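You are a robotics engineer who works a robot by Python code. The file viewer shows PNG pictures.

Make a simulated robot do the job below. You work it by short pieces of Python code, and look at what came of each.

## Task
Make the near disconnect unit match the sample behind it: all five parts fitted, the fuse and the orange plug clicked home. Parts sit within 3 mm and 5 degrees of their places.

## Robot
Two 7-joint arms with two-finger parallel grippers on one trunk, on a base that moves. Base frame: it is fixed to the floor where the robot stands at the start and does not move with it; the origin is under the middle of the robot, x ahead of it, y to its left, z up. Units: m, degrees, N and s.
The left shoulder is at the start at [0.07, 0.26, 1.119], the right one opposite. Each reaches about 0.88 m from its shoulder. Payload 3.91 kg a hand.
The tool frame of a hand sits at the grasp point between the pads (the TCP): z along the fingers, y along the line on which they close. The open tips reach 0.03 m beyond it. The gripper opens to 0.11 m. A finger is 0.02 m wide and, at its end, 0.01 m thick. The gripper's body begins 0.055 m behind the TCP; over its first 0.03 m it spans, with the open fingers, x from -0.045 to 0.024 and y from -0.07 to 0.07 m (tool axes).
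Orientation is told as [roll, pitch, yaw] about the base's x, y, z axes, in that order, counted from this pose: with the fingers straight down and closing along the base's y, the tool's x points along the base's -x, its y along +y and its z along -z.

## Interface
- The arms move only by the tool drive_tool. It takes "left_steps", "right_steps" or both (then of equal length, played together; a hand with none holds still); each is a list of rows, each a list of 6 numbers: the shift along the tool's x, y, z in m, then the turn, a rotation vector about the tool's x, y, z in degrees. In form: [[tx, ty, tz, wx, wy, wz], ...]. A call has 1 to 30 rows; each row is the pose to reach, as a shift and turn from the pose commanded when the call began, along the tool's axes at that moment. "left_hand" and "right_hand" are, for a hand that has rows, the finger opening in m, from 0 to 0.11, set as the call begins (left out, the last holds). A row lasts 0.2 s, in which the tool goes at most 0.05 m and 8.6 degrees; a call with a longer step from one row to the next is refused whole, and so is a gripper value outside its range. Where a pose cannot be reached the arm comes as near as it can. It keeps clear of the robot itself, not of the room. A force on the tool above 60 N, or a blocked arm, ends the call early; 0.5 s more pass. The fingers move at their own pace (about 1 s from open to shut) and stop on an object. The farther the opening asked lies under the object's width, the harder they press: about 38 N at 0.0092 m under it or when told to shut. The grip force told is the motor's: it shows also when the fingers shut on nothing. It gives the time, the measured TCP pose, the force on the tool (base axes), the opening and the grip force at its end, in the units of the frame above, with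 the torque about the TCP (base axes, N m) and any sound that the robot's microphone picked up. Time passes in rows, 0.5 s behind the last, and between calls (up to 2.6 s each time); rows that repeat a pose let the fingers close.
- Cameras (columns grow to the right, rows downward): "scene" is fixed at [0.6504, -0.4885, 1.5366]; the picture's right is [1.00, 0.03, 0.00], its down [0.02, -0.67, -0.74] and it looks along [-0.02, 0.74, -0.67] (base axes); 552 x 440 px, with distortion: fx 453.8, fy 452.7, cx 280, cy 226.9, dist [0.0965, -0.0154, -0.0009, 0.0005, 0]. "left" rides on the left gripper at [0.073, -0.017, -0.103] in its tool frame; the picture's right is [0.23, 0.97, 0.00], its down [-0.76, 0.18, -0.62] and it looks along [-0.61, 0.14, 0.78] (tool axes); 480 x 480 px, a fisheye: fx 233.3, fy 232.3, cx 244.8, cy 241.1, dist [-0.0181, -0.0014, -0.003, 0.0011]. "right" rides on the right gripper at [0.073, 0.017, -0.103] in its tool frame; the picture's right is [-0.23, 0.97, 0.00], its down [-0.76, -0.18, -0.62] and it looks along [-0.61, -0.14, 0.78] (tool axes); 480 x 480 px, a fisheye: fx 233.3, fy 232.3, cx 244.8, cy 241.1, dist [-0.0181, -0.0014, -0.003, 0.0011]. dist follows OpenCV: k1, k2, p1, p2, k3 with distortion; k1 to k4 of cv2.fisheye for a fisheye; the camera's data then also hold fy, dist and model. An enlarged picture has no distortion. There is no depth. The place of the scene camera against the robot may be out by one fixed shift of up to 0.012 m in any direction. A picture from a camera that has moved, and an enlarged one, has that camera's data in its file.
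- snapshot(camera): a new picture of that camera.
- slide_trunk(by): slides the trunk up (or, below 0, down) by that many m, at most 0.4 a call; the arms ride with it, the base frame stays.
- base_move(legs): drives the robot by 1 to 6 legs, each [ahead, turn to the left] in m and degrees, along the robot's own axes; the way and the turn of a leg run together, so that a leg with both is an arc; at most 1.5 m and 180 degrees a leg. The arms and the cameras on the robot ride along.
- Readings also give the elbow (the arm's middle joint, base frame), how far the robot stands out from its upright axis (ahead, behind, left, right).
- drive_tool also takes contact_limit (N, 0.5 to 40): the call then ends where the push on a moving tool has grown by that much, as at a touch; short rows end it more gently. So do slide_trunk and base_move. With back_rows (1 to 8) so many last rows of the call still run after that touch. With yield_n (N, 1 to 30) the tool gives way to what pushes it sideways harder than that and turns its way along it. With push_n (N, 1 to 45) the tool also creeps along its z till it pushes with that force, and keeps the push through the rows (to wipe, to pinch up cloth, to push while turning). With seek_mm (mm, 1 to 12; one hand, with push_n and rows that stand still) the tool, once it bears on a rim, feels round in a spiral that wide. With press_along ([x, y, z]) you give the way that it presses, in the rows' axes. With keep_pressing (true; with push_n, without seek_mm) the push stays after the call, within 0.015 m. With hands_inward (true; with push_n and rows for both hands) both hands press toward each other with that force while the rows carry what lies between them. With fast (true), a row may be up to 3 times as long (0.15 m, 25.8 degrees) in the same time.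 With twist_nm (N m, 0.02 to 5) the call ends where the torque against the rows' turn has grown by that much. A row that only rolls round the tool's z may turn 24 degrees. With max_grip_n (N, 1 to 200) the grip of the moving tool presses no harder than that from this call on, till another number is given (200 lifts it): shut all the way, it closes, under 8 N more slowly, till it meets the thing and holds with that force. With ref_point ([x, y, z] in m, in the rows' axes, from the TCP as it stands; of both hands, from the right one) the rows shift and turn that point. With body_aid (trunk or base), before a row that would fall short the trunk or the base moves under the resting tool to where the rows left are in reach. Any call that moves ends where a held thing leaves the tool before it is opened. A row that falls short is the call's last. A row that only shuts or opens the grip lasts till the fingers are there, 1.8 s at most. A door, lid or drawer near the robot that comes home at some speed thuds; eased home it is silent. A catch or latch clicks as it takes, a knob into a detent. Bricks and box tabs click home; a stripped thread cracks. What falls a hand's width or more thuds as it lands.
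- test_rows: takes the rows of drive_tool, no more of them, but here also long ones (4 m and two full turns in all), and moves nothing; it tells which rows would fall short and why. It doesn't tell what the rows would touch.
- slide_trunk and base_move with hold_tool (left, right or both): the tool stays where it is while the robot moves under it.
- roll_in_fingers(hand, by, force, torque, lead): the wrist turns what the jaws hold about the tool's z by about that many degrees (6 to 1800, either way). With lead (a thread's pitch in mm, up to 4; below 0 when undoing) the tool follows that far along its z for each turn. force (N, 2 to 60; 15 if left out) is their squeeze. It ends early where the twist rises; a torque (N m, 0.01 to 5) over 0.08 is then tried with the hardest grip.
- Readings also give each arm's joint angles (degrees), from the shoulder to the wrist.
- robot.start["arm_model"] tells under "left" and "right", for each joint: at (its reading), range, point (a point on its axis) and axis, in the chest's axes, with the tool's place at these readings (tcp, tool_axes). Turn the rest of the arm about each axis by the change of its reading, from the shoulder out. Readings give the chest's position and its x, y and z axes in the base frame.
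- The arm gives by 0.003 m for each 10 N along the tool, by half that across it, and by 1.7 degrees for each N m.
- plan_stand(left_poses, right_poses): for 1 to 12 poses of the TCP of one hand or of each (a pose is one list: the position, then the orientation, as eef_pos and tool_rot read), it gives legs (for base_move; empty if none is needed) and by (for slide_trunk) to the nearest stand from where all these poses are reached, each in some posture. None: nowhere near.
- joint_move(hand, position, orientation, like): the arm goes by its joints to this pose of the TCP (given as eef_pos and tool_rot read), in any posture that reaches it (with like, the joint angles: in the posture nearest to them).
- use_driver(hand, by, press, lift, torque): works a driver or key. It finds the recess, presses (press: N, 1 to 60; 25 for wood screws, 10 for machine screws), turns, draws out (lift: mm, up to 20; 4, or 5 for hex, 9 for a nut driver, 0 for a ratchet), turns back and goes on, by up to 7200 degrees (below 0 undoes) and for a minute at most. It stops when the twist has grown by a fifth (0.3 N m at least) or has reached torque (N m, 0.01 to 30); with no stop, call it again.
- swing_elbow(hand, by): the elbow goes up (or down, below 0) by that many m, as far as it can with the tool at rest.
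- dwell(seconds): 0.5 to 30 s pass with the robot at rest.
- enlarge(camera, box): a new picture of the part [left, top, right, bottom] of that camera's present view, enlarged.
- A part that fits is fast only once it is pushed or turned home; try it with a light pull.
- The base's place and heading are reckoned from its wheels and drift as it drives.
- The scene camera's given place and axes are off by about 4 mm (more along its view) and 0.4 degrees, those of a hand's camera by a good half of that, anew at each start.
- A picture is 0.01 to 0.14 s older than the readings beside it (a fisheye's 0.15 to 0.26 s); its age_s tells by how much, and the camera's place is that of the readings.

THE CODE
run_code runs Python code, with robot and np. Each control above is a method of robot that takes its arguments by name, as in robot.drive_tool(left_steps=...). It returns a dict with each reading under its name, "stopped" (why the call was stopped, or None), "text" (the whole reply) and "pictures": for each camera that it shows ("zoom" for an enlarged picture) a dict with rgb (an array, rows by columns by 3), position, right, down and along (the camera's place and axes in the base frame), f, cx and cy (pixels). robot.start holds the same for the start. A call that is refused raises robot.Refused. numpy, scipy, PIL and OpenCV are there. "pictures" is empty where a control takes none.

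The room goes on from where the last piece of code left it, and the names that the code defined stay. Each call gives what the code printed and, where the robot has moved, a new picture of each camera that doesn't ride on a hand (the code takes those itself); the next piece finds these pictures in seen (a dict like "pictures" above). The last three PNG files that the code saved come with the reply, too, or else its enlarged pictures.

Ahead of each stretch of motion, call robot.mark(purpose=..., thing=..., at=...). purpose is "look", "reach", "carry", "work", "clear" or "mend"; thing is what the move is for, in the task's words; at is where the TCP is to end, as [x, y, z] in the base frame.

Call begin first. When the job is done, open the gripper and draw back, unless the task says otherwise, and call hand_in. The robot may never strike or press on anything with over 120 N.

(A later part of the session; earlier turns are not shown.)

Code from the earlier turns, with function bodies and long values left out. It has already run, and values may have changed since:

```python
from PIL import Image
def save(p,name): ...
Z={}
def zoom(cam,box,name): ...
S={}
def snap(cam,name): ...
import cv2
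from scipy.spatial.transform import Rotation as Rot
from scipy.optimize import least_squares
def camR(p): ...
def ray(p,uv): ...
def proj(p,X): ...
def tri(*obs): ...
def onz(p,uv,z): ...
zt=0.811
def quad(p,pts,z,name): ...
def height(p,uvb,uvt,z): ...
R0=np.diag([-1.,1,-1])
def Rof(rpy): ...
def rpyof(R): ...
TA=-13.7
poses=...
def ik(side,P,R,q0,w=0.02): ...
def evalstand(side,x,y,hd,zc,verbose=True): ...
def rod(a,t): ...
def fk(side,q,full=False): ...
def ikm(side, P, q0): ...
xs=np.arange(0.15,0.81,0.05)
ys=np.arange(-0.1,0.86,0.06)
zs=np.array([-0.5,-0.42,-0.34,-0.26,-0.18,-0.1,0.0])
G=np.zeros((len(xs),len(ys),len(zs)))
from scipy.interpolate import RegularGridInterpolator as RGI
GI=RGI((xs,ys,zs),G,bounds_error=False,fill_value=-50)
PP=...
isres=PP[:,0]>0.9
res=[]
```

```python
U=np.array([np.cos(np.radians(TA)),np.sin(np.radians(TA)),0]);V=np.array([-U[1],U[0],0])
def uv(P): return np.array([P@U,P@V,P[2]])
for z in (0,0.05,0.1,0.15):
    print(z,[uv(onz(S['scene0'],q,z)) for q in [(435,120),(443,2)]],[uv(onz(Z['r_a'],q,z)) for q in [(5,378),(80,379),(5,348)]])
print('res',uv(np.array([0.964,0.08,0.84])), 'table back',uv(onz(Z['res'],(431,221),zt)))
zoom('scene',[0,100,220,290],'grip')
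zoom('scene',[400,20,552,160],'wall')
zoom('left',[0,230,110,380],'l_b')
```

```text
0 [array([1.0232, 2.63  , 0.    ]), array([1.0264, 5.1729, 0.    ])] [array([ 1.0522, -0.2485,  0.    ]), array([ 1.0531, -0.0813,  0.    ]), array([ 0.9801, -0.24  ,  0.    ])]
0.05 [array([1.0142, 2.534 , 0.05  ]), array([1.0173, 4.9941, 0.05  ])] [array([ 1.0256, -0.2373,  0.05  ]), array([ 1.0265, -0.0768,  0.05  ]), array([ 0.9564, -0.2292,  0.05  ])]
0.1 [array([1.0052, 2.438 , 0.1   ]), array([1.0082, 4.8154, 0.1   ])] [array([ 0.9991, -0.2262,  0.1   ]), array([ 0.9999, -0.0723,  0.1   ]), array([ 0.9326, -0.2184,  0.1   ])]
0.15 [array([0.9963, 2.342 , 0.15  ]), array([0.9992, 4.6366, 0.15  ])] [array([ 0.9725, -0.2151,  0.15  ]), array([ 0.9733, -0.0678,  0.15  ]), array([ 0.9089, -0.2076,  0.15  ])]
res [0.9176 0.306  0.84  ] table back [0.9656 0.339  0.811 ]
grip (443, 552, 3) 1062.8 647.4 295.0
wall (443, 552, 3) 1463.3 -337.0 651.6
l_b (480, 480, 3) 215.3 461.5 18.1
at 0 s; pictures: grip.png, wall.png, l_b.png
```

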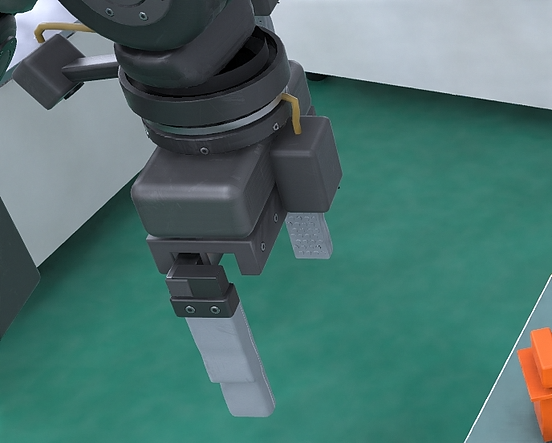

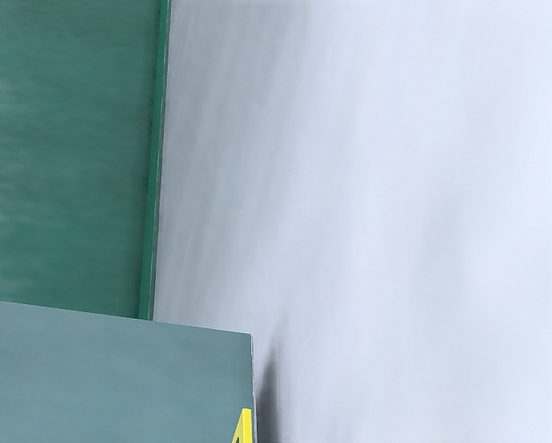

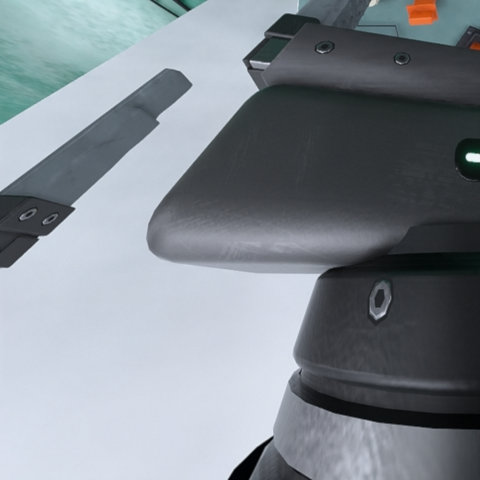

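```python
zoom('scene',[285,172,350,224],'n1')
zoom('scene',[270,200,340,256],'n2')
zoom('scene',[370,210,445,270],'samp3')
# wrist housing
o,d=ray(S['scene0'],(44,78)); w=np.array([0.4504,-0.0768,1.3527]);a=np.array([0.1311,0.9914,0])
s=np.linalg.lstsq(np.stack([d,-a],1),w-o,rcond=None); print(s[0],s[1]**.5)
def onplane(p,uvp,n,c):
    o,d=ray(p,uvp); return o+d*(c-o@n)/(d@n)
for y in (0.055,0.06,0.065,0.07):
    print(y,[onplane(Z['grip'],q,np.array([0,1,0]),-0.0772-y)-[0.45,-0.0772,1.1627] for q in [(131,185),(240,187),(146,234),(250,236)]])
```

```text
n1 (443, 552, 3) 3859.3 -42.2 467.4
n2 (443, 552, 3) 3582.8 78.9 212.4
samp3 (443, 552, 3) 3356.8 -658.0 124.7
[ 0.4662 -0.0355] [0.0125]
0.055 [array([-0.0254, -0.055 ,  0.1096]), array([ 0.0206, -0.055 ,  0.1095]), array([-0.0275, -0.055 ,  0.0833]), array([ 0.0182, -0.055 ,  0.0831])]
0.06 [array([-0.0223, -0.06  ,  0.1133]), array([ 0.0231, -0.06  ,  0.1132]), array([-0.0243, -0.06  ,  0.0874]), array([ 0.0207, -0.06  ,  0.0872])]
0.065 [array([-0.0191, -0.065 ,  0.117 ]), array([ 0.0256, -0.065 ,  0.1169]), array([-0.0211, -0.065 ,  0.0914]), array([ 0.0233, -0.065 ,  0.0913])]
0.07 [array([-0.0159, -0.07  ,  0.1208]), array([ 0.0282, -0.07  ,  0.1206]), array([-0.0179, -0.07  ,  0.0955]), array([ 0.0258, -0.07  ,  0.0953])]
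at 0 s; pictures: n1.png, n2.png, samp3.png
```

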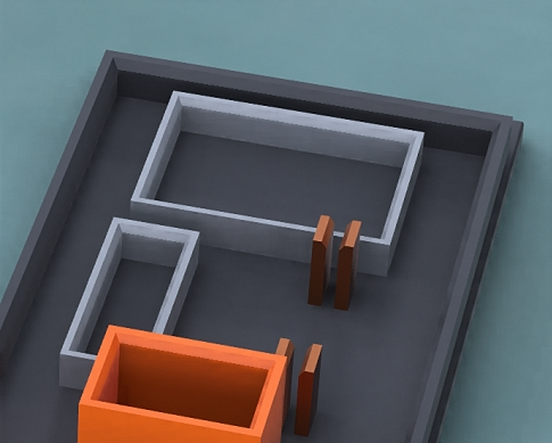

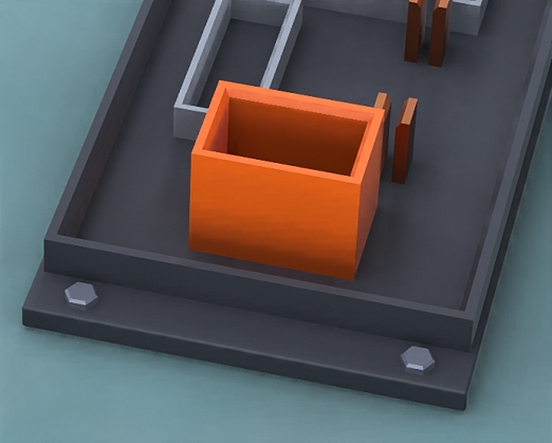

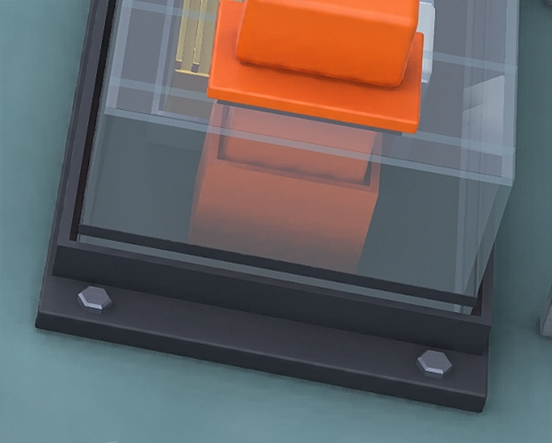

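```python
def Rz(a): return rod([0,0,1],np.radians(a))
def fitpts(par,free,obs,verbose=True):
    # obs: (pic, expr, uv)
    def f(x):
        p=dict(par);p.update(zip(free,x));R=Rz(p['a']);t=np.array([p['x'],p['y'],p['z']])
        return np.concatenate([proj(pic,R@np.array(eval(e,{},p),float)+t)[0]-q for pic,e,q in obs])
    s=least_squares(f,[par[k] for k in free],x_scale='jac');p=dict(par);p.update(zip(free,s.x))
    if verbose: print({k:round(float(v),4) for k,v in p.items()},'rms',np.sqrt(np.mean(s.fun**2)).round(2),'max',np.abs(s.fun).max().round(1))
    return p
n1,n2=Z['n1'],Z['n2']
up=dict(x=.7075,y=.37,z=0.811,a=TA,pw=.066,pl=.122,ph=.006,rw=.064,rl=.106,rh=.018,cx=0,cy=.06,cw=.039,cl=.028,ch=.018,ex=-.028,ey=-.005,ew=.013,el=.032,sx=0,sy=-.07,sw=.025,sl=.016,sh=.046,fx=.025,fy=0,fw=.006,fl=.034,fi=.022,fh=.026)
obs=[(n2,'-pw,-pl,ph',(22,309)),(n2,'-pw,-pl,0',(23,326)),(n2,'pw,-pl,ph',(467,393)),(n2,'pw,-pl,0',(465,410)),(n1,'pw,pl,ph',(524,122)),
(n2,'-rw,-rl,rh',(44,238)),(n2,'-rw,-rl,ph',(45,272)),(n2,'rw,-rl,rh',(474,318)),(n2,'rw,-rl,ph',(471,352)),(n1,'-rw,rl,rh',(106,50)),(n1,'rw,rl,rh',(514,115)),
(n1,'cx-cw,cy+cl,ch',(173,91)),(n1,'cx+cw,cy+cl,ch',(425,132)),(n1,'cx+cw,cy-cl,ch',(390,244)),(n1,'cx-cw,cy-cl,ch',(131,201)),(n1,'cx+cw,cy-cl,ph',(387,276)),
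(n1,'ex-ew,ey+el,ch',(113,217)),(n1,'ex+ew,ey+el,ch',(199,232)),(n1,'ex-ew,ey-el,ch',(60,354)),(n1,'ex-ew,ey-el,ph',(59,385)),
(n2,'sx-sw,sy+sl,sh',(219,81)),(n2,'sx+sw,sy+sl,sh',(385,109)),(n2,'sx+sw,sy-sl,sh',(361,182)),(n2,'sx-sw,sy-sl,sh',(191,152)),(n2,'sx+sw,sy-sl,ph',(354,278)),(n2,'sx-sw,sy-sl,ph',(189,248)),
(n1,'fx+fw,fy+fl,fh',(361,222)),(n1,'fx+fw,fy+fi,fh',(353,248)),(n1,'fx+fw,fy+fi,ph',(348,310)),(n1,'fx-fw,fy+fi,ph',(308,304)),(n1,'fx-fw,fy+fl,fh',(321,215)),(n1,'fx+fw,fy-fl,ph',(309,437)),(n1,'fx+fw,fy-fl,fh',(314,374)),(n1,'fx+fw,fy-fi,fh',(323,345))]
up=fitpts(up,[k for k in up if k!='z'],obs)
z=Z['res']
rp=dict(x=.964,y=.08,z=.811,a=23,w=.009,l=.028,h=.027,H=.031)
rp=fitpts(rp,[k for k in rp if k!='z'],[(z,'-w,-l,0',(299,353)),(z,'w,-l,0',(348,334)),(z,'-w,l,0',(181,209)),(z,'-w,-l,h',(323,296)),(z,'-w,l,H',(206,140)),(z,'w,l,H',(256,122)),(z,'w,-l,H',(378,268)),(z,'-w,-l,H',(326,287))])
z=Z['cont']
cp=dict(x=.55,y=.02,z=.811,a=-19,w=.035,l=.024,h=.01,t=.011,H=.055)
cp=fitpts(cp,[k for k in cp if k!='z'],[(z,'-w,-l,0',(128,280)),(z,'-w,-l,h',(124,256)),(z,'w,-l,0',(361,358)),(z,'w,-l,h',(360,335)),(z,'w,l,h',(430,196)),(z,'-t,0,H',(229,114)),(z,'t,0,H',(305,138))])
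z=Z['fuse']
fp=dict(x=.638,y=-.08,z=.811,a=46,w=.013,l=.02,h=.032,b=.035,b0=.01,b1=.022)
fp=fitpts(fp,[k for k in fp if k!='z'],[(z,'-w,-l,0',(291,349)),(z,'-w,-l,h',(291,279)),(z,'w,-l,h',(368,208)),(z,'w,l,h',(249,102)),(z,'-w,l,h',(171,169)),(z,'-w,l,0',(174,243)),(z,'0,-b,b1',(371,305)),(z,'0,-b,b0',(370,333)),(z,'0,b,b1',(171,123))])
z=Z['plug']
pp=dict(x=.548,y=.147,z=.811,a=18,w=.021,l=.03,h=.064,h0=.06,bw=.012,bl=.021,gw=.008,gl=.025,H=.088)
pp=fitpts(pp,[k for k in pp if k!='z'],[(z,'-bw,-bl,0',(248,407)),(z,'bw,-bl,0',(327,389)),(z,'-w,-l,h',(209,281)),(z,'w,-l,h',(351,250)),(z,'w,l,h',(304,111)),(z,'-w,l,h',(168,139)),(z,'w,-l,h0',(352,260)),(z,'-w,-l,h0',(211,291)),(z,'-gw,-gl,h',(247,252)),(z,'gw,-gl,h',(304,240)),(z,'-gw,gl,H',(206,82)),(z,'gw,gl,H',(263,71))])
z=Z['cover']
kp=dict(x=.758,y=.045,z=.811,a=103,w=.058,l=.1,h=.062,wy=-.07,ww=.027,wl=.018,wh=.064,gy=0,gw=.007,gl=.03,H=.082)
kp=fitpts(kp,[k for k in kp if k!='z'],[(z,'-w,l,0',(92,377)),(z,'-w,l,h',(94,304)),(z,'w,l,h',(41,117)),(z,'-w,-l,h',(497,233)),(z,'w,-l,h',(409,56)),(z,'ww,wy+wl,wh',(338,114)),(z,'ww,wy-wl,wh',(405,103)),(z,'-ww,wy-wl,wh',(445,183)),(z,'-ww,wy+wl,wh',(376,195)),(z,'-gw,gy+gl,h',(203,191)),(z,'-gw,gy-gl,h',(311,172)),(z,'gw,gy+gl,H',(197,146)),(z,'gw,gy-gl,H',(307,128)),(z,'-gw,gy-gl,H',(315,147))])
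```

```text
{'x': 0.7076, 'y': 0.3692, 'z': 0.811, 'a': -13.8715, 'pw': 0.0656, 'pl': 0.1224, 'ph': 0.0069, 'rw': 0.0636, 'rl': 0.1059, 'rh': 0.0208, 'cx': -0.0002, 'cy': 0.0651, 'cw': 0.039, 'cl': 0.0282, 'ch': 0.0187, 'ex': -0.0294, 'ey': -0.0043, 'ew': 0.0129, 'el': 0.0322, 'sx': -0.0003, 'sy': -0.0675, 'sw': 0.025, 'sl': 0.0167, 'sh': 0.0446, 'fx': 0.0247, 'fy': -0.0043, 'fw': 0.006, 'fl': 0.035, 'fi': 0.0224, 'fh': 0.0302} rms 0.33 max 0.7
{'x': 0.9647, 'y': 0.0812, 'z': 0.811, 'a': 22.5553, 'w': 0.0086, 'l': 0.0279, 'h': 0.0264, 'H': 0.0309} rms 0.77 max 1.5
{'x': 0.5532, 'y': 0.0198, 'z': 0.811, 'a': -19.3619, 'w': 0.0348, 'l': 0.0238, 'h': 0.0109, 't': 0.011, 'H': 0.0551} rms 0.25 max 0.5
{'x': 0.6382, 'y': -0.083, 'z': 0.811, 'a': 46.6107, 'w': 0.0132, 'l': 0.0204, 'h': 0.0339, 'b': 0.0346, 'b0': 0.0096, 'b1': 0.0231} rms 0.57 max 1.2
{'x': 0.5486, 'y': 0.1437, 'z': 0.811, 'a': 18.2406, 'w': 0.0209, 'l': 0.0299, 'h': 0.0681, 'h0': 0.0638, 'bw': 0.0123, 'bl': 0.0216, 'gw': 0.0085, 'gl': 0.0222, 'H': 0.0955} rms 0.4 max 0.9
{'x': 0.758, 'y': 0.046, 'z': 0.811, 'a': 103.2812, 'w': 0.0582, 'l': 0.0999, 'h': 0.0615, 'wy': -0.0675, 'ww': 0.0266, 'wl': 0.0181, 'wh': 0.0633, 'gy': 0.0048, 'gw': 0.0059, 'gl': 0.028, 'H': 0.0822} rms 0.72 max 1.5
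at 0 s; pictures: none, as the robot has not moved
```

```python
print('posts',uv(onz(Z['sample'],(404,381),zt)),uv(onz(Z['sample'],(407,193),zt)))
us=uv(onz(Z['sample'],(404,381),zt))[0]
print('sign',[uv(onplane(S['scene0'],q,U,us)) for q in [(458,223),(467,203),(465,149)]])
last=dict(robot.start)
def upd(r,show=True):
    global last
    last={**last,**{k:v for k,v in r.items()}}
    if show:
        t=[l for l in r['text'].split('\n') if not l.startswith(('right_','stands','chest axes','trunk'))]
        print('\n'.join(t)); print('stopped:',r['stopped'])
    return r
def cur(): return np.array(last['left_eef_pos'],float),Rof(last['left_tool_rot'])
robot.mark(purpose='reach',thing='resistor',at=[0.965,0.09,0.857])
r=upd(robot.base_move(legs=[[0.125,-46]]))
r=upd(robot.slide_trunk(by=0.12))
```

```text
posts [0.9144 0.4601 0.811 ] [0.9156 0.6204 0.811 ]
sign [array([0.9144, 0.4543, 0.9122]), array([0.9144, 0.44  , 0.9761]), array([0.9144, 0.6359, 0.9772])]
time: 2.6
left_eef_pos: [0.479, -0.1675, 1.1281]
left_tool_rot: [-0.1, -0.1, -46.1]
left_ft_force: [0.4, 0.5, 0.4]
left_wrist_torque: [-0.02, 0.01, 0.03]
left_grip_width: 0.11
left_grasp_force: 0.1
left_joint angles: [145.1, 30.8, -98.6, 131.0, -71.2, 48.5, -165.1]
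left_elbow: [0.6064, 0.0577, 1.393]
robot x, y, heading: [0.113, -0.0456, -46.2]
chest position: [0.1123, -0.0457, 1.1184]
stopped: None
time: 4.7
left_eef_pos: [0.4801, -0.1681, 1.2477]
left_tool_rot: [0.0, 0.0, -46.1]
left_ft_force: [0.5, 0.0, 0.1]
left_wrist_torque: [0.02, 0.01, -0.01]
left_grip_width: 0.11
left_grasp_force: 0.0
left_joint angles: [145.0, 30.9, -98.6, 131.0, -71.3, 48.4, -165.1]
left_elbow: [0.6064, 0.0555, 1.5149]
robot x, y, heading: [0.113, -0.0456, -46.2]
chest position: [0.1118, -0.0467, 1.2405]
stopped: None
at 5 s; pictures: scene
```

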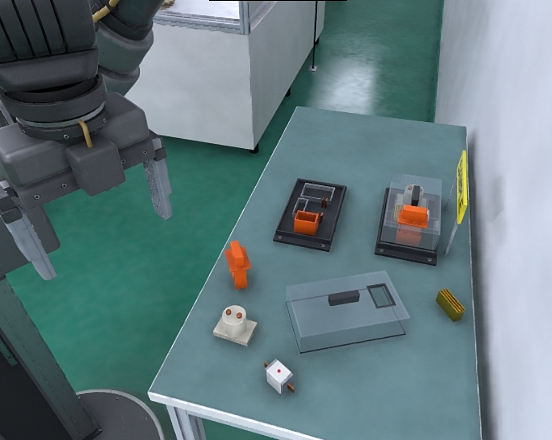

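```python
from scipy.interpolate import PchipInterpolator
def Rt(yaw,lean=0.):
    # lean>0: top of the hand toward tool -x
    return Rz(yaw)@rod([0,1,0],np.radians(lean))@R0
def torows(poses,P0=None,Rc=None):
    if P0 is None: P0,Rc=cur()
    rows=[];prev=np.zeros(3)
    for P,R in poses:
        w=Rot.from_matrix(Rc.T@R).as_rotvec(); n=np.linalg.norm(w)
        if n>1e-6:
            alt=w*(n-2*np.pi)/n
            if np.linalg.norm(alt-prev)<np.linalg.norm(w-prev): w=alt
        prev=w
        rows.append([float(x) for x in np.concatenate([Rc.T@(P-P0),np.degrees(w)])])
    return rows
def yl(R):
    # yaw, lean, side-lean of a tool frame
    return Rot.from_matrix(R@R0).as_euler('ZYX',degrees=True)
def Ryl(e): return Rot.from_euler('ZYX',e,degrees=True).as_matrix()@R0
def path(wps,vp=0.04,vr=7.8,start=None,nmin=2):
    # wps: [x,y,z,yaw,lean,side]; smooth curve from the present pose; yaw unwrapped by caller
    P0,Rc=start if start is not None else cur()
    W=np.array([list(P0)+list(yl(Rc))]+[list(w)+[0]*(6-len(w)) for w in wps],float)
    W[0,3]+=360*np.round((W[1,3]-W[0,3])/360)
    d=np.maximum(np.linalg.norm(np.diff(W[:,:3],axis=0),axis=1)/vp,np.linalg.norm(np.diff(W[:,3:],axis=0),axis=1)/vr)+1e-6
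    s=np.r_[0,np.cumsum(d)]; C=PchipInterpolator(s,W); ss=np.linspace(0,s[-1],400); Q=C(ss)
    d=np.maximum(np.linalg.norm(np.diff(Q[:,:3],axis=0),axis=1)/vp,np.linalg.norm(np.diff(Q[:,3:],axis=0),axis=1)/vr)+1e-9
    L=np.r_[0,np.cumsum(d)]
    n=nmin
    while True:
        k=np.arange(n); w=np.minimum(1,np.minimum(k+0.8,n-k-0.2)/2.2)
        if w.sum()>=L[-1]: break
        n+=1
    Q=C(np.interp(np.cumsum(w)/w.sum()*L[-1],L,ss))
    return [(q[:3],Ryl(q[3:])) for q in Q]
def go(wps,test=False,vp=0.04,vr=7.8,nmin=2,show=True,**kw):
    rows=torows(path(wps,vp,vr,nmin=nmin))
    if test:
        print(len(rows),'rows',robot.test_rows(left_steps=rows[:30])['text']); return
    return upd(robot.drive_tool(left_steps=rows,**kw),show)
yaw=rp['a']+90
Rg=Rt(yaw,20); print(Rg)
Pg=np.array([rp['x'],rp['y'],zt+0.018])-0.03*Rg[:,2]
Pl=Pg-0.08*Rg[:,2]-0.015*U
print(Pg,Pl)
wp=[[0.70,0.0,1.10,40,8],list(Pl)+[yaw,20]]
go(wp,test=True)
go(wp+[list(Pg)+[yaw,20]],test=True)
```

```text
[[ 0.3604 -0.9235  0.1312]
 [-0.8678 -0.3836 -0.3159]
 [ 0.342   0.     -0.9397]]
[0.9608 0.0907 0.8572] [0.9357 0.1195 0.9324]
23 rows every row is in reach
26 rows every row is in reach
at 5 s; pictures: scene
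```

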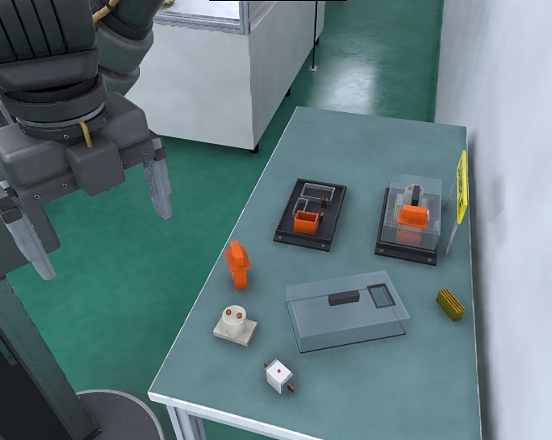

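```python
robot.mark(purpose='reach',thing='resistor',at=[float(x) for x in Pg])
r=go(wp,left_hand=0.045)
print(r['pictures'].keys())
p=snap('left','l1'); p['tool']=cur()
def zoomat(cam,X,half,name,base=None):
    b=base if base is not None else robot.snapshot(camera=cam)['pictures'][cam]
    c=proj(b,X)[0]; H,W=b['rgb'].shape[:2]
    hx=half*W/H
    x0=int(round(np.clip(c[0]-hx,0,W-2*hx)));y0=int(round(np.clip(c[1]-half,0,H-2*half)))
    z=zoom(cam,[x0,y0,int(x0+2*hx),int(y0+2*half)],name); z['tool']=cur(); return z
zoomat('left',[rp['x'],rp['y'],zt+0.02],55,'l1z')
```

```text
time: 9.9
left_eef_pos: [0.9328, 0.1206, 0.9328]
left_tool_rot: [0.1, 20.0, 112.9]
left_ft_force: [0.0, 0.3, 0.3]
left_wrist_torque: [-0.03, -0.02, 0.01]
left_grip_width: 0.0456
left_grasp_force: 0.2
left_joint angles: [107.8, 80.2, -127.6, 68.4, -54.4, 20.2, -117.8]
left_elbow: [0.6754, 0.2753, 1.249]
left joints allow a turn about the tool's z of: [50.0, -290.0]
robot x, y, heading: [0.113, -0.0456, -46.2]
chest position: [0.1115, -0.0463, 1.2407]
stopped: None
dict_keys([])
l1z (480, 480, 3) 791.0 294.6 603.9
at 10 s; pictures: scene, l1.png, l1z.png
```

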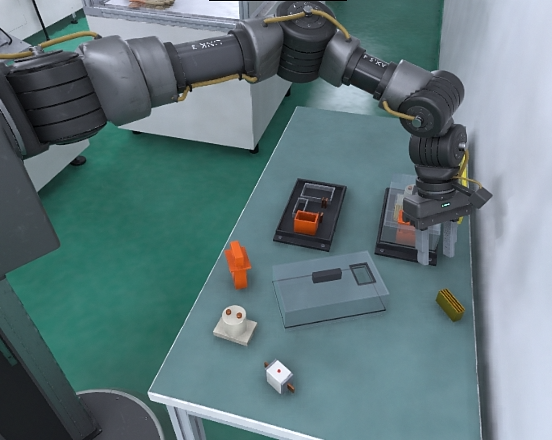

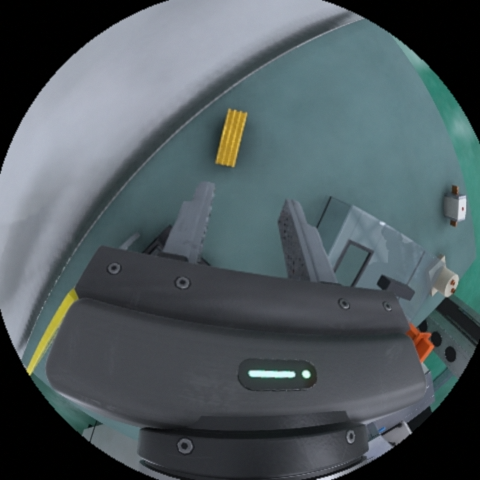

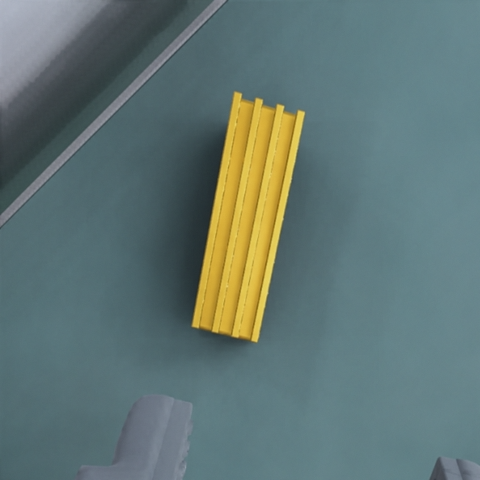

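```python
zoom('scene',[262,235,402,345],'cover2')
s1=snap('scene','scene1')
dif=np.abs(cv2.GaussianBlur(s1['rgb'].astype(float),(0,0),1)-cv2.GaussianBlur(S['scene0']['rgb'].astype(float),(0,0),1)).mean(2)
Image.fromarray(np.clip(dif*6,0,255).astype(np.uint8)).save('dif.png')
z=zoom('left',[165,150,335,320],'l1f'); z['tool']=cur()
save(Z['cover2'],'cover2.png')
z=Z['l1z']
r1=fitpts(dict(rp),['x','y','a','w','l'],[(z,'w,-l,H',(234,92)),(z,'-w,-l,H',(305,111)),(z,'-w,l,H',(258,342)),(z,'w,l,H',(192,327))])
r2=fitpts(dict(rp),['x','y','a','z'],[(z,'w,-l,H',(234,92)),(z,'-w,-l,H',(305,111)),(z,'-w,l,H',(258,342)),(z,'w,l,H',(192,327))])
for k in ['left0','l1']:
    p=S[k]; P,R=p.get('tool',(np.array(robot.start['left_eef_pos']),Rof(robot.start['left_tool_rot'])))
    print(R.T@(p['position']-P)); print((R.T@camR(p)).T)
```

```text
cover2 (443, 552, 3) 1800.7 71.3 -28.3
l1f (480, 480, 3) 588.5 223.5 259.0
{'x': 0.9715, 'y': 0.0722, 'z': 0.811, 'a': 22.1541, 'w': 0.0085, 'l': 0.0266, 'h': 0.0264, 'H': 0.0309} rms 0.35 max 0.6
{'x': 0.972, 'y': 0.0711, 'z': 0.8009, 'a': 22.1296, 'w': 0.0086, 'l': 0.0279, 'h': 0.0264, 'H': 0.0309} rms 0.89 max 1.3
[ 0.0719 -0.017  -0.1038]
[[ 0.2277  0.9737  0.0001]
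 [-0.7613  0.178  -0.6235]
 [-0.6072  0.1419  0.7818]]
[ 0.0744 -0.0163 -0.1043]
[[ 0.2233  0.9748 -0.    ]
 [-0.7618  0.1745 -0.6239]
 [-0.6081  0.1393  0.7815]]
at 10 s; pictures: dif.png, l1f.png, cover2.png
```

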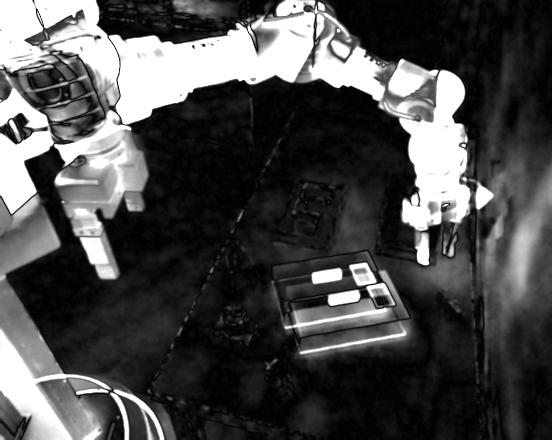

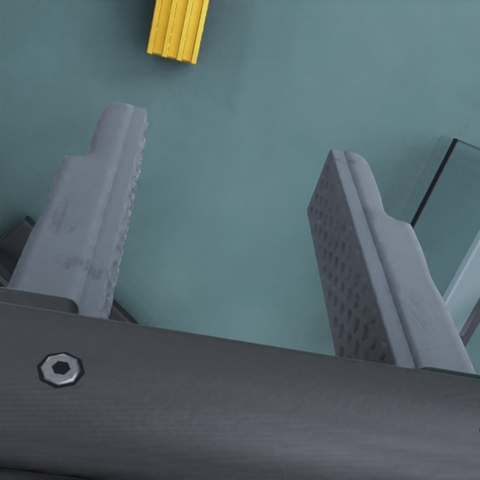

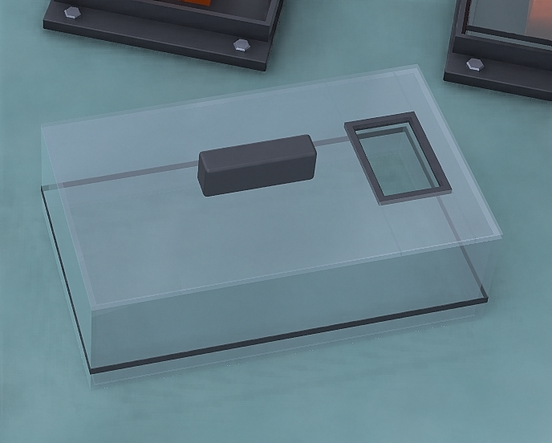

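```python
for nm,box in [('fa',[183,165,243,225]),('fb',[262,187,322,247])]:
    z=zoom('left',box,nm); z['tool']=cur()
z=zoom('scene',[398,205,480,271],'sf1'); z['tool']=cur()
```

```text
fa (480, 480, 3) 1714.0 489.1 599.1
fb (480, 480, 3) 1731.7 -128.6 431.4
sf1 (443, 552, 3) 3061.0 -781.4 146.8
at 10 s; pictures: fa.png, fb.png, sf1.png
```

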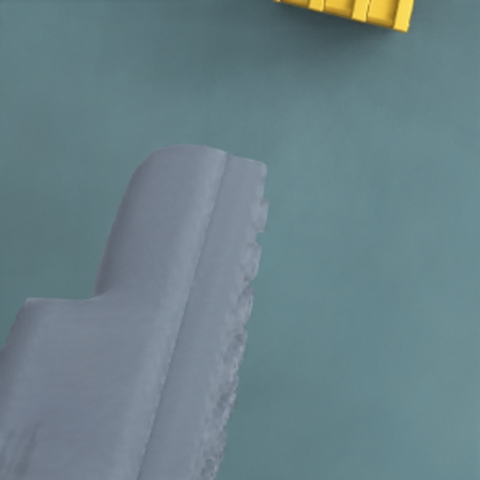

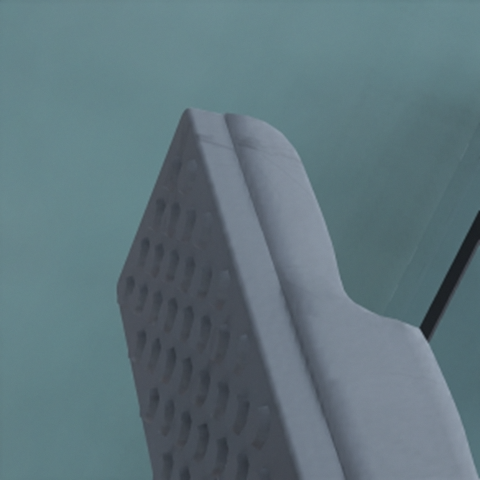

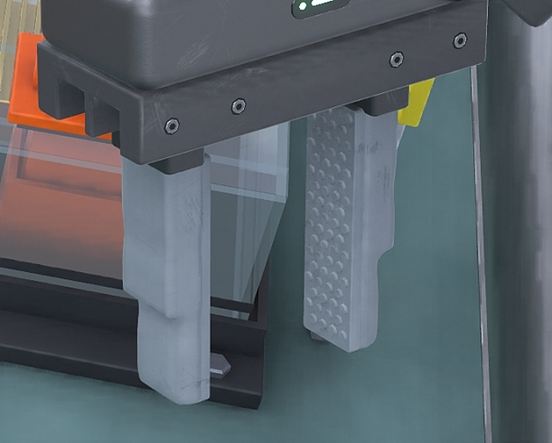

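```python
def view(p,X,f,size=480,name=None,up=None):
    # re-aim a picture at point X (virtual pinhole)
    o=np.array(p['position']);a=np.array(X)-o;a/=np.linalg.norm(a)
    r=np.cross(p['down'],a) if up is None else np.cross(-np.array(up),a);r/=np.linalg.norm(r);d=np.cross(a,r)
    g=(np.stack(np.meshgrid(np.arange(size),np.arange(size)),-1).reshape(-1,2)-size/2)/f
    q=proj(p,o+a+g[:,:1]*r+g[:,1:]*d).reshape(size,size,2).astype(np.float32)
    im=cv2.remap(np.asarray(p['rgb']).astype(np.uint8),q[...,0],q[...,1],cv2.INTER_CUBIC)
    v=dict(rgb=im,position=o,right=r,down=d,along=a,f=f,cx=size/2,cy=size/2,parent=p)
    if name: Z[name]=v; save(v,name+'.png')
    return v
z=zoom('left',[305,185,435,315],'l1c'); z['tool']=cur()
view(S['l1'],[0.638,-0.085,0.83],1800,name='l1fu')
view(S['l1'],[0.553,0.017,0.83],1800,name='l1co');
```

```text
l1c (480, 480, 3) 542.2 -143.4 208.3
at 10 s; pictures: l1c.png, l1fu.png, l1co.png
```

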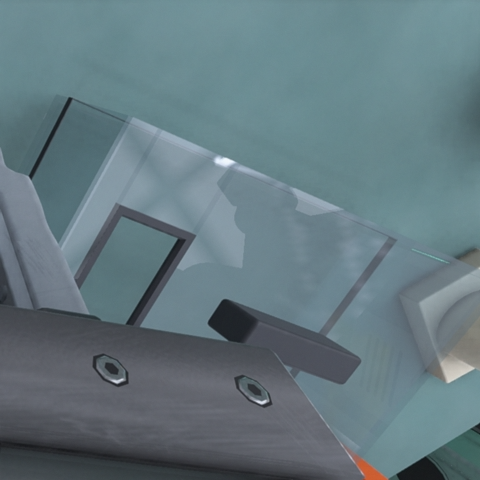

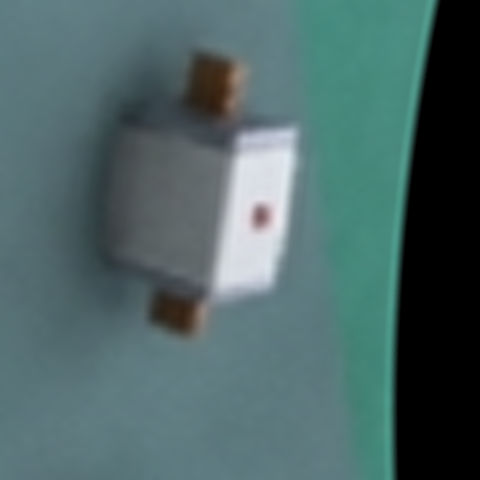

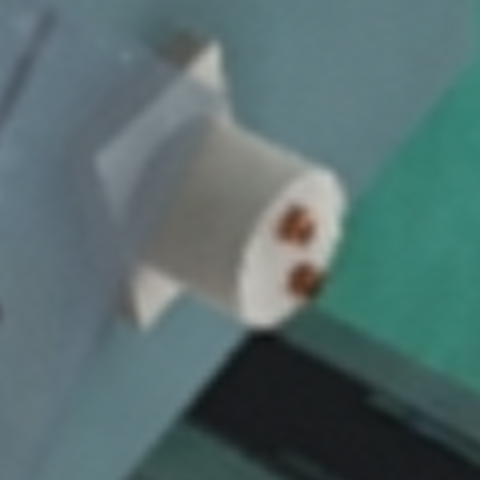

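```python
def orth(M): u,s,vt=np.linalg.svd(np.array(M,float)); return u@vt
MOUNT={'left':(np.array([0.073,-0.017,-0.103]),orth(np.array([[0.2268,0.974,0],[-0.7614,0.1773,-0.6236],[-0.6074,0.1414,0.7817]]).T)),
       'right':(np.array([0.073,0.017,-0.103]),orth(np.array([[-0.2268,0.974,0],[-0.7614,-0.1773,-0.6236],[-0.6074,-0.1414,0.7817]]).T))}
def rv(w):
    n=np.sqrt(w[0]**2+w[1]**2+w[2]**2); return np.eye(3) if n<1e-12 else rod(np.array(w)/n,np.radians(n))
PAR={};PRI={};POSE={};OBS={};OBJ={}
def addp(g,**kw):
    for k,(v,s) in kw.items(): PAR.setdefault(g,{})[k]=float(v); PRI[(g,k)]=(float(v),s)
def add6(g,sp,sr): addp(g,tx=(0,sp),ty=(0,sp),tz=(0,sp),rx=(0,sr),ry=(0,sr),rz=(0,sr))
def T6(p): return np.array([p['tx'],p['ty'],p['tz']]),rv([p['rx'],p['ry'],p['rz']])
def addpose(name,side,tool,pic,stand):
    P,R=tool
    if pic is not None:
        mp,mR=MOUNT[side];R2=camR(pic)@mR.T;P2=pic['position']-R2@mp
        P=(P+P2)/2;R=orth(R+R2)
    POSE[name]=(side,P,R,stand); add6('P'+name,0.0006,0.08)
def standT(par,k):
    p=par['S%d'%k];R=Rz(p['a']);c=np.array([0.113,-0.046,0]);return c-R@c+[p['x'],p['y'],0],R
def toolT(par,name):
    side,P,R,k=POSE[name];t,r=T6(par['P'+name]);st,sR=standT(par,k);return sR@(P+t)+st,sR@r@R
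def camT(par,name):
    if name=='scene':
        t,r=T6(par['Cscene']);return S['scene0']['position']+t,camR(S['scene0'])@r
    P,R=toolT(par,name);side=POSE[name][0];mp,mR=MOUNT[side];t,r=T6(par['C'+side]);return P+R@(mp+t),R@mR@r
def objT(par,o):
    kind=OBJ[o]
    if kind[0]=='table': p=par[kind[2]];return np.array([p['x'],p['y'],par['T']['z']+p.get('dz',0)]),Rz(p['a'])
    if kind[0]=='tool': return toolT(par,kind[2])
    if kind[0]=='held':
        P,R=toolT(par,kind[2]);t,r=T6(par[kind[3]]);t0,r0=HELD[kind[3]];return P+R@(t0+r0@t),R@r0@r
HELD={}
def cdir(pic,q):
    o,d=ray(pic,q);b=pic
    while 'parent' in b: b=b['parent']
    return camR(b).T@d
def addobs(key,cam,obj,items,sig=1.0):
    # items (pic, expr, uv)
    D=np.array([cdir(p,q) for p,e,q in items]);w=np.array([1/np.hypot(sig/p['f'],0.0002) for p,e,q in items])
    a=np.cross([0,1,0],D);a/=np.linalg.norm(a,axis=1)[:,None];b=np.cross(D,a)
    OBS[key]=dict(cam=cam,obj=obj,code=compile('['+','.join('('+e+')' for p,e,q in items)+']','x','eval'),a=a*w[:,None],b=b*w[:,None],kind='pt')
def resid1(par,o):
    c,Rc=camT(par,o['cam']);t,R=objT(par,o['obj'])
    X=(np.array(eval(o['code'],{},par[OBJ[o['obj']][1]]),float)@R.T+t-c)@Rc
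    if o['kind']=='pt':
        X/=np.linalg.norm(X,axis=1)[:,None];return np.concatenate([(X*o['a']).sum(1),(X*o['b']).sum(1)])
    n=np.cross(X[0::2],X[1::2]);n/=np.linalg.norm(n,axis=1)[:,None];return (n*o['D']).sum(1)
def deps(o):
    g=set();k=OBJ[o['obj']];g.add(k[1])
    for n in [o['cam']]+([k[2]] if k[0]!='table' else []):
        g|={'Cscene'} if n=='scene' else {'P'+n,'C'+POSE[n][0],'S%d'%POSE[n][3]}
    if k[0]=='table': g|={k[2],'T'}
    if k[0]=='held': g.add(k[3])
    return g
def solve(iters=6,show=(),rep=True):
    global COV,KEYS
    KEYS=[k for k in PRI if PRI[k][1]>0];sg=np.array([PRI[k][1] for k in KEYS]);n=len(KEYS)
    for it in range(iters):
        H=np.eye(n);g=np.array([(PAR[a][b]-PRI[(a,b)][0]) for a,b in KEYS])/sg
        for o in OBS.values():
            r=resid1(PAR,o);dp=deps(o);idx=[i for i,k in enumerate(KEYS) if k[0] in dp];J=np.zeros((len(r),len(idx)))
            for j,i in enumerate(idx):
                a,b=KEYS[i];v=PAR[a][b];PAR[a][b]=v+sg[i]*1e-4;J[:,j]=(resid1(PAR,o)-r)/1e-4;PAR[a][b]=v
            w=1/(1+(r/2.5)**2) if it>1 else 1/np.maximum(1,np.abs(r)/2)
            H[np.ix_(idx,idx)]+=J.T@(J*w[:,None]);g[idx]+=J.T@(r*w)
        dx=-np.linalg.solve(H,g)
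        for i,(a,b) in enumerate(KEYS): PAR[a][b]+=dx[i]*sg[i]
    COV=np.linalg.inv(H)*np.outer(sg,sg)
    if rep: print('rms',{k:round(float(np.sqrt(np.mean(resid1(PAR,o)**2))),1) for k,o in OBS.items()})
    for s in show: print(s,' '.join('%s=%.4f(%.4f)'%(b,PAR[a][b],COV[i,i]**.5) for i,(a,b) in enumerate(KEYS) if a==s))
addp('T',z=(0.808,0.02));addp('S0',x=(0,0),y=(0,0),a=(0,0));addp('S1',x=(0,0.004),y=(0,0.004),a=(0,0.7))
add6('Cscene',0.007,0.35);add6('Cleft',0.002,0.22);add6('Cright',0.002,0.22)
st=robot.start
addpose('r0','right',(np.array(st['right_eef_pos']),Rof(st['right_tool_rot'])),S['right0'],0)
addpose('l0','left',(np.array(st['left_eef_pos']),Rof(st['left_tool_rot'])),S['left0'],0)
addpose('l1','left',cur(),S['l1'],1)
def newtable(name,dims,p):
    addp('O'+name,x=(p['x'],0.05),y=(p['y'],0.05),a=(p['a'],10)); OBJ[name]=('table',dims,'O'+name)
for nm,p in [('unit',up),('res',rp),('cont',cp),('fuse',fp),('plug',pp),('cov',kp)]:
    addp('D'+nm,**{k:(v,0.004) for k,v in p.items() if k not in 'xyza'}); newtable(nm,'D'+nm,p)
newtable('cov2','Dcov',dict(x=0.725,y=0.095,a=100))
addobs('s_unit','scene','unit',obs,0.7)
z=Z['res'];addobs('s_res','scene','res',[(z,'-w,-l,0',(299,353)),(z,'w,-l,0',(348,334)),(z,'-w,l,0',(181,209)),(z,'-w,-l,h',(323,296)),(z,'-W,L,H',(206,140)),(z,'W,L,H',(256,122)),(z,'W,-L,H',(378,268)),(z,'-W,-L,H',(326,287))])
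addp('Dres',W=(0.0087,0.002),L=(0.0275,0.003))
z=Z['cont'];addobs('s_cont','scene','cont',[(z,'-w,-l,0',(128,280)),(z,'-w,-l,h',(124,256)),(z,'w,-l,0',(361,358)),(z,'w,-l,h',(360,335)),(z,'w,l,h',(430,196)),(z,'-t,0,H',(229,114)),(z,'t,0,H',(305,138))])
z=Z['fuse'];addobs('s_fuse','scene','fuse',[(z,'-w,-l,0',(291,349)),(z,'-w,-l,h',(291,279)),(z,'w,-l,h',(368,208)),(z,'w,l,h',(249,102)),(z,'-w,l,h',(171,169)),(z,'-w,l,0',(174,243)),(z,'0,-b,b1',(371,305)),(z,'0,-b,b0',(370,333)),(z,'0,b,b1',(171,123)),(z,'0,0,hd',(268.5,184.5))])
addp('Dfuse',hd=(0.035,0.003))
z=Z['plug'];addobs('s_plug','scene','plug',[(z,'-bw,-bl,0',(248,407)),(z,'bw,-bl,0',(327,389)),(z,'-w,-l,h',(209,281)),(z,'w,-l,h',(351,250)),(z,'w,l,h',(304,111)),(z,'-w,l,h',(168,139)),(z,'w,-l,h0',(352,260)),(z,'-w,-l,h0',(211,291)),(z,'-gw,-gl,h',(247,252)),(z,'gw,-gl,h',(304,240)),(z,'-gw,gl,H',(206,82)),(z,'gw,gl,H',(263,71))])
z=Z['cover'];addobs('s_cov','scene','cov',[(z,'-w,l,0',(92,377)),(z,'-w,l,h',(94,304)),(z,'w,l,h',(41,117)),(z,'-w,-l,h',(497,233)),(z,'w,-l,h',(409,56)),(z,'ww,wy+wl,wh',(338,114)),(z,'ww,wy-wl,wh',(405,103)),(z,'-ww,wy-wl,wh',(445,183)),(z,'-ww,wy+wl,wh',(376,195)),(z,'-gw,gy+gl,h',(203,191)),(z,'-gw,gy-gl,h',(311,172)),(z,'gw,gy+gl,H',(197,146)),(z,'gw,gy-gl,H',(307,128)),(z,'-gw,gy-gl,H',(315,147))])
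z=Z['cover2'];addobs('s_cov2','scene','cov2',[(z,'-w,l,0',(91,389)),(z,'-w,l,h',(92,310)),(z,'w,l,h',(41,126)),(z,'-w,-l,h',(502,236)),(z,'w,-l,h',(417,65)),(z,'ww,wy+wl,wh',(344,123)),(z,'ww,wy-wl,wh',(413,111)),(z,'-ww,wy-wl,wh',(451,189)),(z,'-ww,wy+wl,wh',(380,201))])
z=Z['r_a'];addobs('r_cont','r0','cont',[(z,'-t,0,H',(316,280)),(z,'t,0,H',(306,312)),(z,'-w,-l,h',(275,217)),(z,'w,-l,h',(252,317)),(z,'-w,l,h',(346,226))]);addobs('r_fuse','r0','fuse',[(z,'0,0,hd',(179,419))],0.5)
z=Z['r_b'];addobs('r_unit','r0','unit',[(z,'-pw,-pl,ph',(149,258)),(z,'sx-sw,sy-sl,sh',(184,304)),(z,'sx+sw,sy+sl,sh',(190,341)),(z,'sx-sw,sy+sl,sh',(212,305)),(z,'sx+sw,sy-sl,sh',(162,341)),(z,'cx-cw,cy+cl,ch',(318,287))],1)
addobs('r_plug','r0','plug',[(z,'-w,l,h',(104,208)),(z,'w,-l,h',(51,276))],1.2)
addobs('l0_plug','l0','plug',[(Z['l_a'],'-w,l,h',(402,335)),(Z['l_a'],'-w,-l,h',(331,338)),(Z['l_a'],'w,l,h',(410,374))],1.2)
z=Z['l1z'];addobs('l1_res','l1','res',[(z,'W,-L,H',(234,92)),(z,'-W,-L,H',(305,111)),(z,'-W,L,H',(258,342)),(z,'W,L,H',(192,327))],0.7)
addobs('l1_fuse','l1','fuse',[(Z['l1fu'],'0,0,hd',(261,216))],3)
addobs('l1_cont','l1','cont',[(Z['l1co'],'t,0,H-0.0025',(296,225)),(Z['l1co'],'-t,0,H-0.0025',(305,281))],4)
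z=Z['l1c'];addobs('l1_cov','l1','cov2',[(z,'-w,-l,h',(131,117)),(z,'-ww,wy-wl,wh',(119,204)),(z,'-ww,wy+wl,wh',(196,236))],1.2)
addp('Dhand',fx=(0.01,0.0007),fz=(0.03,0.0015),fo=(0.0005,0.001),sx=(0.024,0.002),sz=(-0.065,0.01),s1=(0.025,0.01),s2=(0.045,0.01))
OBJ['hand1']=('tool','Dhand','l1')
addobs('l1_hand','l1','hand1',[(Z['fa'],'fx,-0.0228-fo,fz',(268,163)),(Z['fb'],'fx,0.0228+fo,fz',(187,107)),(Z['fb'],'-fx,0.0228+fo,fz',(116,291))],3)
addobs('l1_scr','l1','hand1',[(S['l1'],'sx,-s2,sz',(113.5,268.5)),(Z['l1f'],'sx,-s1,sz',(61,369)),(Z['l1c'],'sx,s1,sz',(111,369.5)),(Z['l1c'],'sx,s2,sz',(254,391))],0.7)
z=Z['sf1'];addobs('s_hand1','scene','hand1',[(z,'sx,s2,sz',(172,126)),(z,'sx,s1,sz',(238.5,106.5)),(z,'sx,-s1,sz',(396.5,59.5)),(z,'sx,-s2,sz',(460.5,40.5))],0.7)
addobs('s_hand1f','scene','hand1',[(z,'fx,-0.0228-fo,fz',(349,353)),(z,'-fx,-0.0228-fo,fz',(304,327)),(z,'fx,0.0228+fo,fz',(210,399))],1.5)
solve(8,show=['T','S1','Cscene','Cleft','Cright','Dhand','Dres','Ores','Ocov2','Pl1'])
def rel(o,pose):
    # object frame in the tool frame of a pose
    P,R=toolT(PAR,pose);t,r=objT(PAR,o);return R.T@(t-P),R.T@r
print(rel('res','l1'))
```

```text
rms {'s_unit': 0.3, 's_res': 0.6, 's_cont': 0.5, 's_fuse': 0.5, 's_plug': 0.3, 's_cov': 0.7, 's_cov2': 0.4, 'r_cont': 0.8, 'r_fuse': 0.5, 'r_unit': 0.6, 'r_plug': 0.4, 'l0_plug': 0.6, 'l1_res': 0.5, 'l1_fuse': 0.4, 'l1_cont': 0.9, 'l1_cov': 0.7, 'l1_hand': 0.3, 'l1_scr': 0.3, 's_hand1': 0.4, 's_hand1f': 0.3}
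T z=0.8009(0.0015)
S1 x=-0.0009(0.0022) y=0.0040(0.0023) a=0.1258(0.2058)
Cscene tx=0.0044(0.0026) ty=-0.0001(0.0029) tz=-0.0028(0.0029) rx=-0.2954(0.1253) ry=0.1689(0.1531) rz=0.3020(0.1350)
Cleft tx=0.0005(0.0005) ty=-0.0024(0.0002) tz=-0.0014(0.0011) rx=-0.0522(0.1285) ry=0.0555(0.1027) rz=0.0673(0.0827)
Cright tx=-0.0014(0.0016) ty=0.0006(0.0015) tz=-0.0002(0.0016) rx=-0.0207(0.1739) ry=0.0775(0.1617) rz=-0.0643(0.1615)
Dhand fx=0.0099(0.0002) fz=0.0306(0.0012) fo=0.0008(0.0002) sx=0.0237(0.0004) sz=-0.0637(0.0011) s1=0.0252(0.0002) s2=0.0459(0.0003)
Dres w=0.0086(0.0002) l=0.0279(0.0003) h=0.0266(0.0007) H=0.0312(0.0004) W=0.0089(0.0001) L=0.0280(0.0002)
Ores x=0.9727(0.0024) y=0.0784(0.0021) a=22.3371(0.2588)
Ocov2 x=0.7366(0.0017) y=0.0965(0.0015) a=103.3556(0.2292)
Pl1 tx=-0.0000(0.0006) ty=0.0001(0.0006) tz=0.0001(0.0006) rx=-0.0106(0.0771) ry=0.0811(0.0689) rz=-0.0221(0.0776)
(array([ 0.0109, -0.0198,  0.1453]), array([[ 0.0096, -0.9398,  0.3415],
       [-1.    , -0.0093,  0.0025],
       [ 0.0009, -0.3415, -0.9399]]))
at 10 s; pictures: none, as the robot has not moved
```

```python
def cal(pic,cam):
    b=pic
    while 'parent' in b: b=b['parent']
    c,Rc=camT(PAR,cam);M=Rc@camR(b).T@camR(pic)
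    q={k:v for k,v in pic.items() if k!='parent'};q.update(position=c,right=M[:,0],down=M[:,1],along=M[:,2]);return q
TA=PAR['Ounit']['a'];U=Rz(TA)[:,0];V=Rz(TA)[:,1];print(TA)
for z in (0,0.08,0.1,0.12):
    print(z,[uv(onz(cal(Z['wall'],'scene'),q,z))[:2] for q in [(152,320),(169,2),(139,318)]],[uv(onz(cal(Z['r_a'],'r0'),q,z))[:2] for q in [(5,378),(80,379),(5,348)]])
print('table back',uv(onz(cal(Z['l1z'],'l1'),(110,108),0.801)),uv(onz(cal(Z['res'],'scene'),(431,221),0.801)))
print('res',uv(objT(PAR,'res')[0]),'cam',uv(camT(PAR,'l1')[0]),'tcp',uv(toolT(PAR,'l1')[0]))
z=zoom('scene',[400,130,520,226],'camz')
c=camT(PAR,'l1')[0];print(proj(cal(z,'scene'),c))
for dv in (-0.02,0,0.02): print(uv(onplane(cal(S['scene1'],'scene'),(492,196),V,c@V+dv)))
```

```text
-14.251632462500604
0 [array([1.0107, 2.5585]), array([1.0081, 4.5308]), array([0.9845, 2.5599])] [array([ 1.0593, -0.2376]), array([ 1.0584, -0.0702]), array([ 0.987 , -0.2298])]
0.08 [array([0.9973, 2.4088]), array([0.9949, 4.2782]), array([0.9725, 2.4101])] [array([ 1.0165, -0.2203]), array([ 1.0156, -0.0635]), array([ 0.9487, -0.213 ])]
0.1 [array([0.994 , 2.3713]), array([0.9916, 4.215 ]), array([0.9695, 2.3726])] [array([ 1.0057, -0.2159]), array([ 1.0049, -0.0618]), array([ 0.9391, -0.2088])]
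0.12 [array([0.9907, 2.3339]), array([0.9883, 4.1519]), array([0.9665, 2.3352])] [array([ 0.995 , -0.2116]), array([ 0.9942, -0.0601]), array([ 0.9295, -0.2046])]
table back [0.9716 0.3222 0.801 ] [0.971  0.3472 0.801 ]
res [0.9234 0.3154 0.8009] cam [0.9077 0.3366 1.0569] tcp [0.8717 0.3514 0.9338]
camz (443, 552, 3) 2110.4 -544.2 446.6
[[353.6571 328.6863]]
[0.9212 0.3166 1.0855]
[0.9265 0.3366 1.0713]
[0.9318 0.3566 1.057 ]
at 10 s; pictures: camz.png
```

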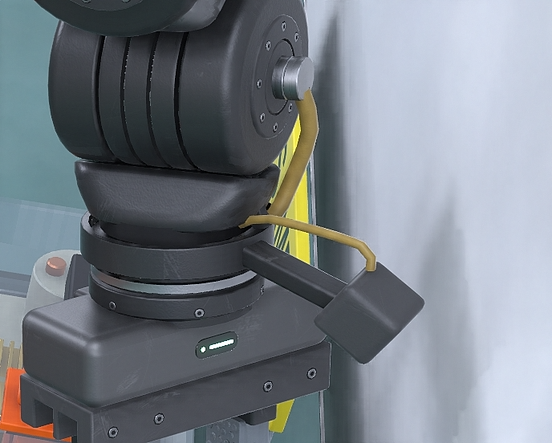

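```python
CMD=toolT(PAR,'l1')
def go(wps,test=False,vp=0.04,vr=7.8,nmin=2,show=True,hold=0,**kw):
    global CMD
    ps=path(wps,vp,vr,start=CMD,nmin=nmin);ps=ps+[ps[-1]]*hold;rows=torows(ps,*CMD)
    if test:
        print(len(rows),'rows',robot.test_rows(left_steps=rows[:30])['text']); return
    r=upd(robot.drive_tool(left_steps=rows,**kw),show);CMD=ps[-1];return r
def grip(w,**kw): return upd(robot.drive_tool(left_steps=[[0]*6],left_hand=w,**kw))
t,R=objT(PAR,'res');yaw=PAR['Ores']['a']+90;Rg=Rt(yaw,20)
Pg=t+R@[0,-0.002,0.0177]-0.0303*Rg[:,2]
wp=[list(Pg+[0,0,0.03]-0.01*Rg[:,2])+[yaw,20],list(Pg)+[yaw,20]]
print(Pg);go(wp,test=True,vp=0.025)
r=go(wp,vp=0.025)
p=snap('left','l2');addpose('l2','left',cur(),p,1)
z=zoom('left',[170,140,330,300],'l2z')
z=zoomat('scene',t+[0,0,0.03],40,'s2z')
```

```text
[0.9695 0.0861 0.8471]
7 rows every row is in reach
time: 11.7
left_eef_pos: [0.9713, 0.0805, 0.8452]
left_tool_rot: [0.0, 20.0, 112.0]
left_ft_force: [0.3, -0.4, 0.1]
left_wrist_torque: [-0.01, 0.0, -0.03]
left_grip_width: 0.0456
left_grasp_force: 0.0
left_joint angles: [83.7, 65.9, -125.1, 50.0, -34.6, 31.3, -110.3]
left_elbow: [0.7095, 0.1893, 1.2027]
left joints allow a turn about the tool's z of: [70.0, -350.0]
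robot x, y, heading: [0.113, -0.0456, -46.2]
chest position: [0.1116, -0.0463, 1.2407]
stopped: None
l2z (480, 480, 3) 622.0 222.6 308.3
s2z (443, 552, 3) 2528.6 -680.6 -208.8
at 12 s; pictures: scene, l2.png, l2z.png, s2z.png
```

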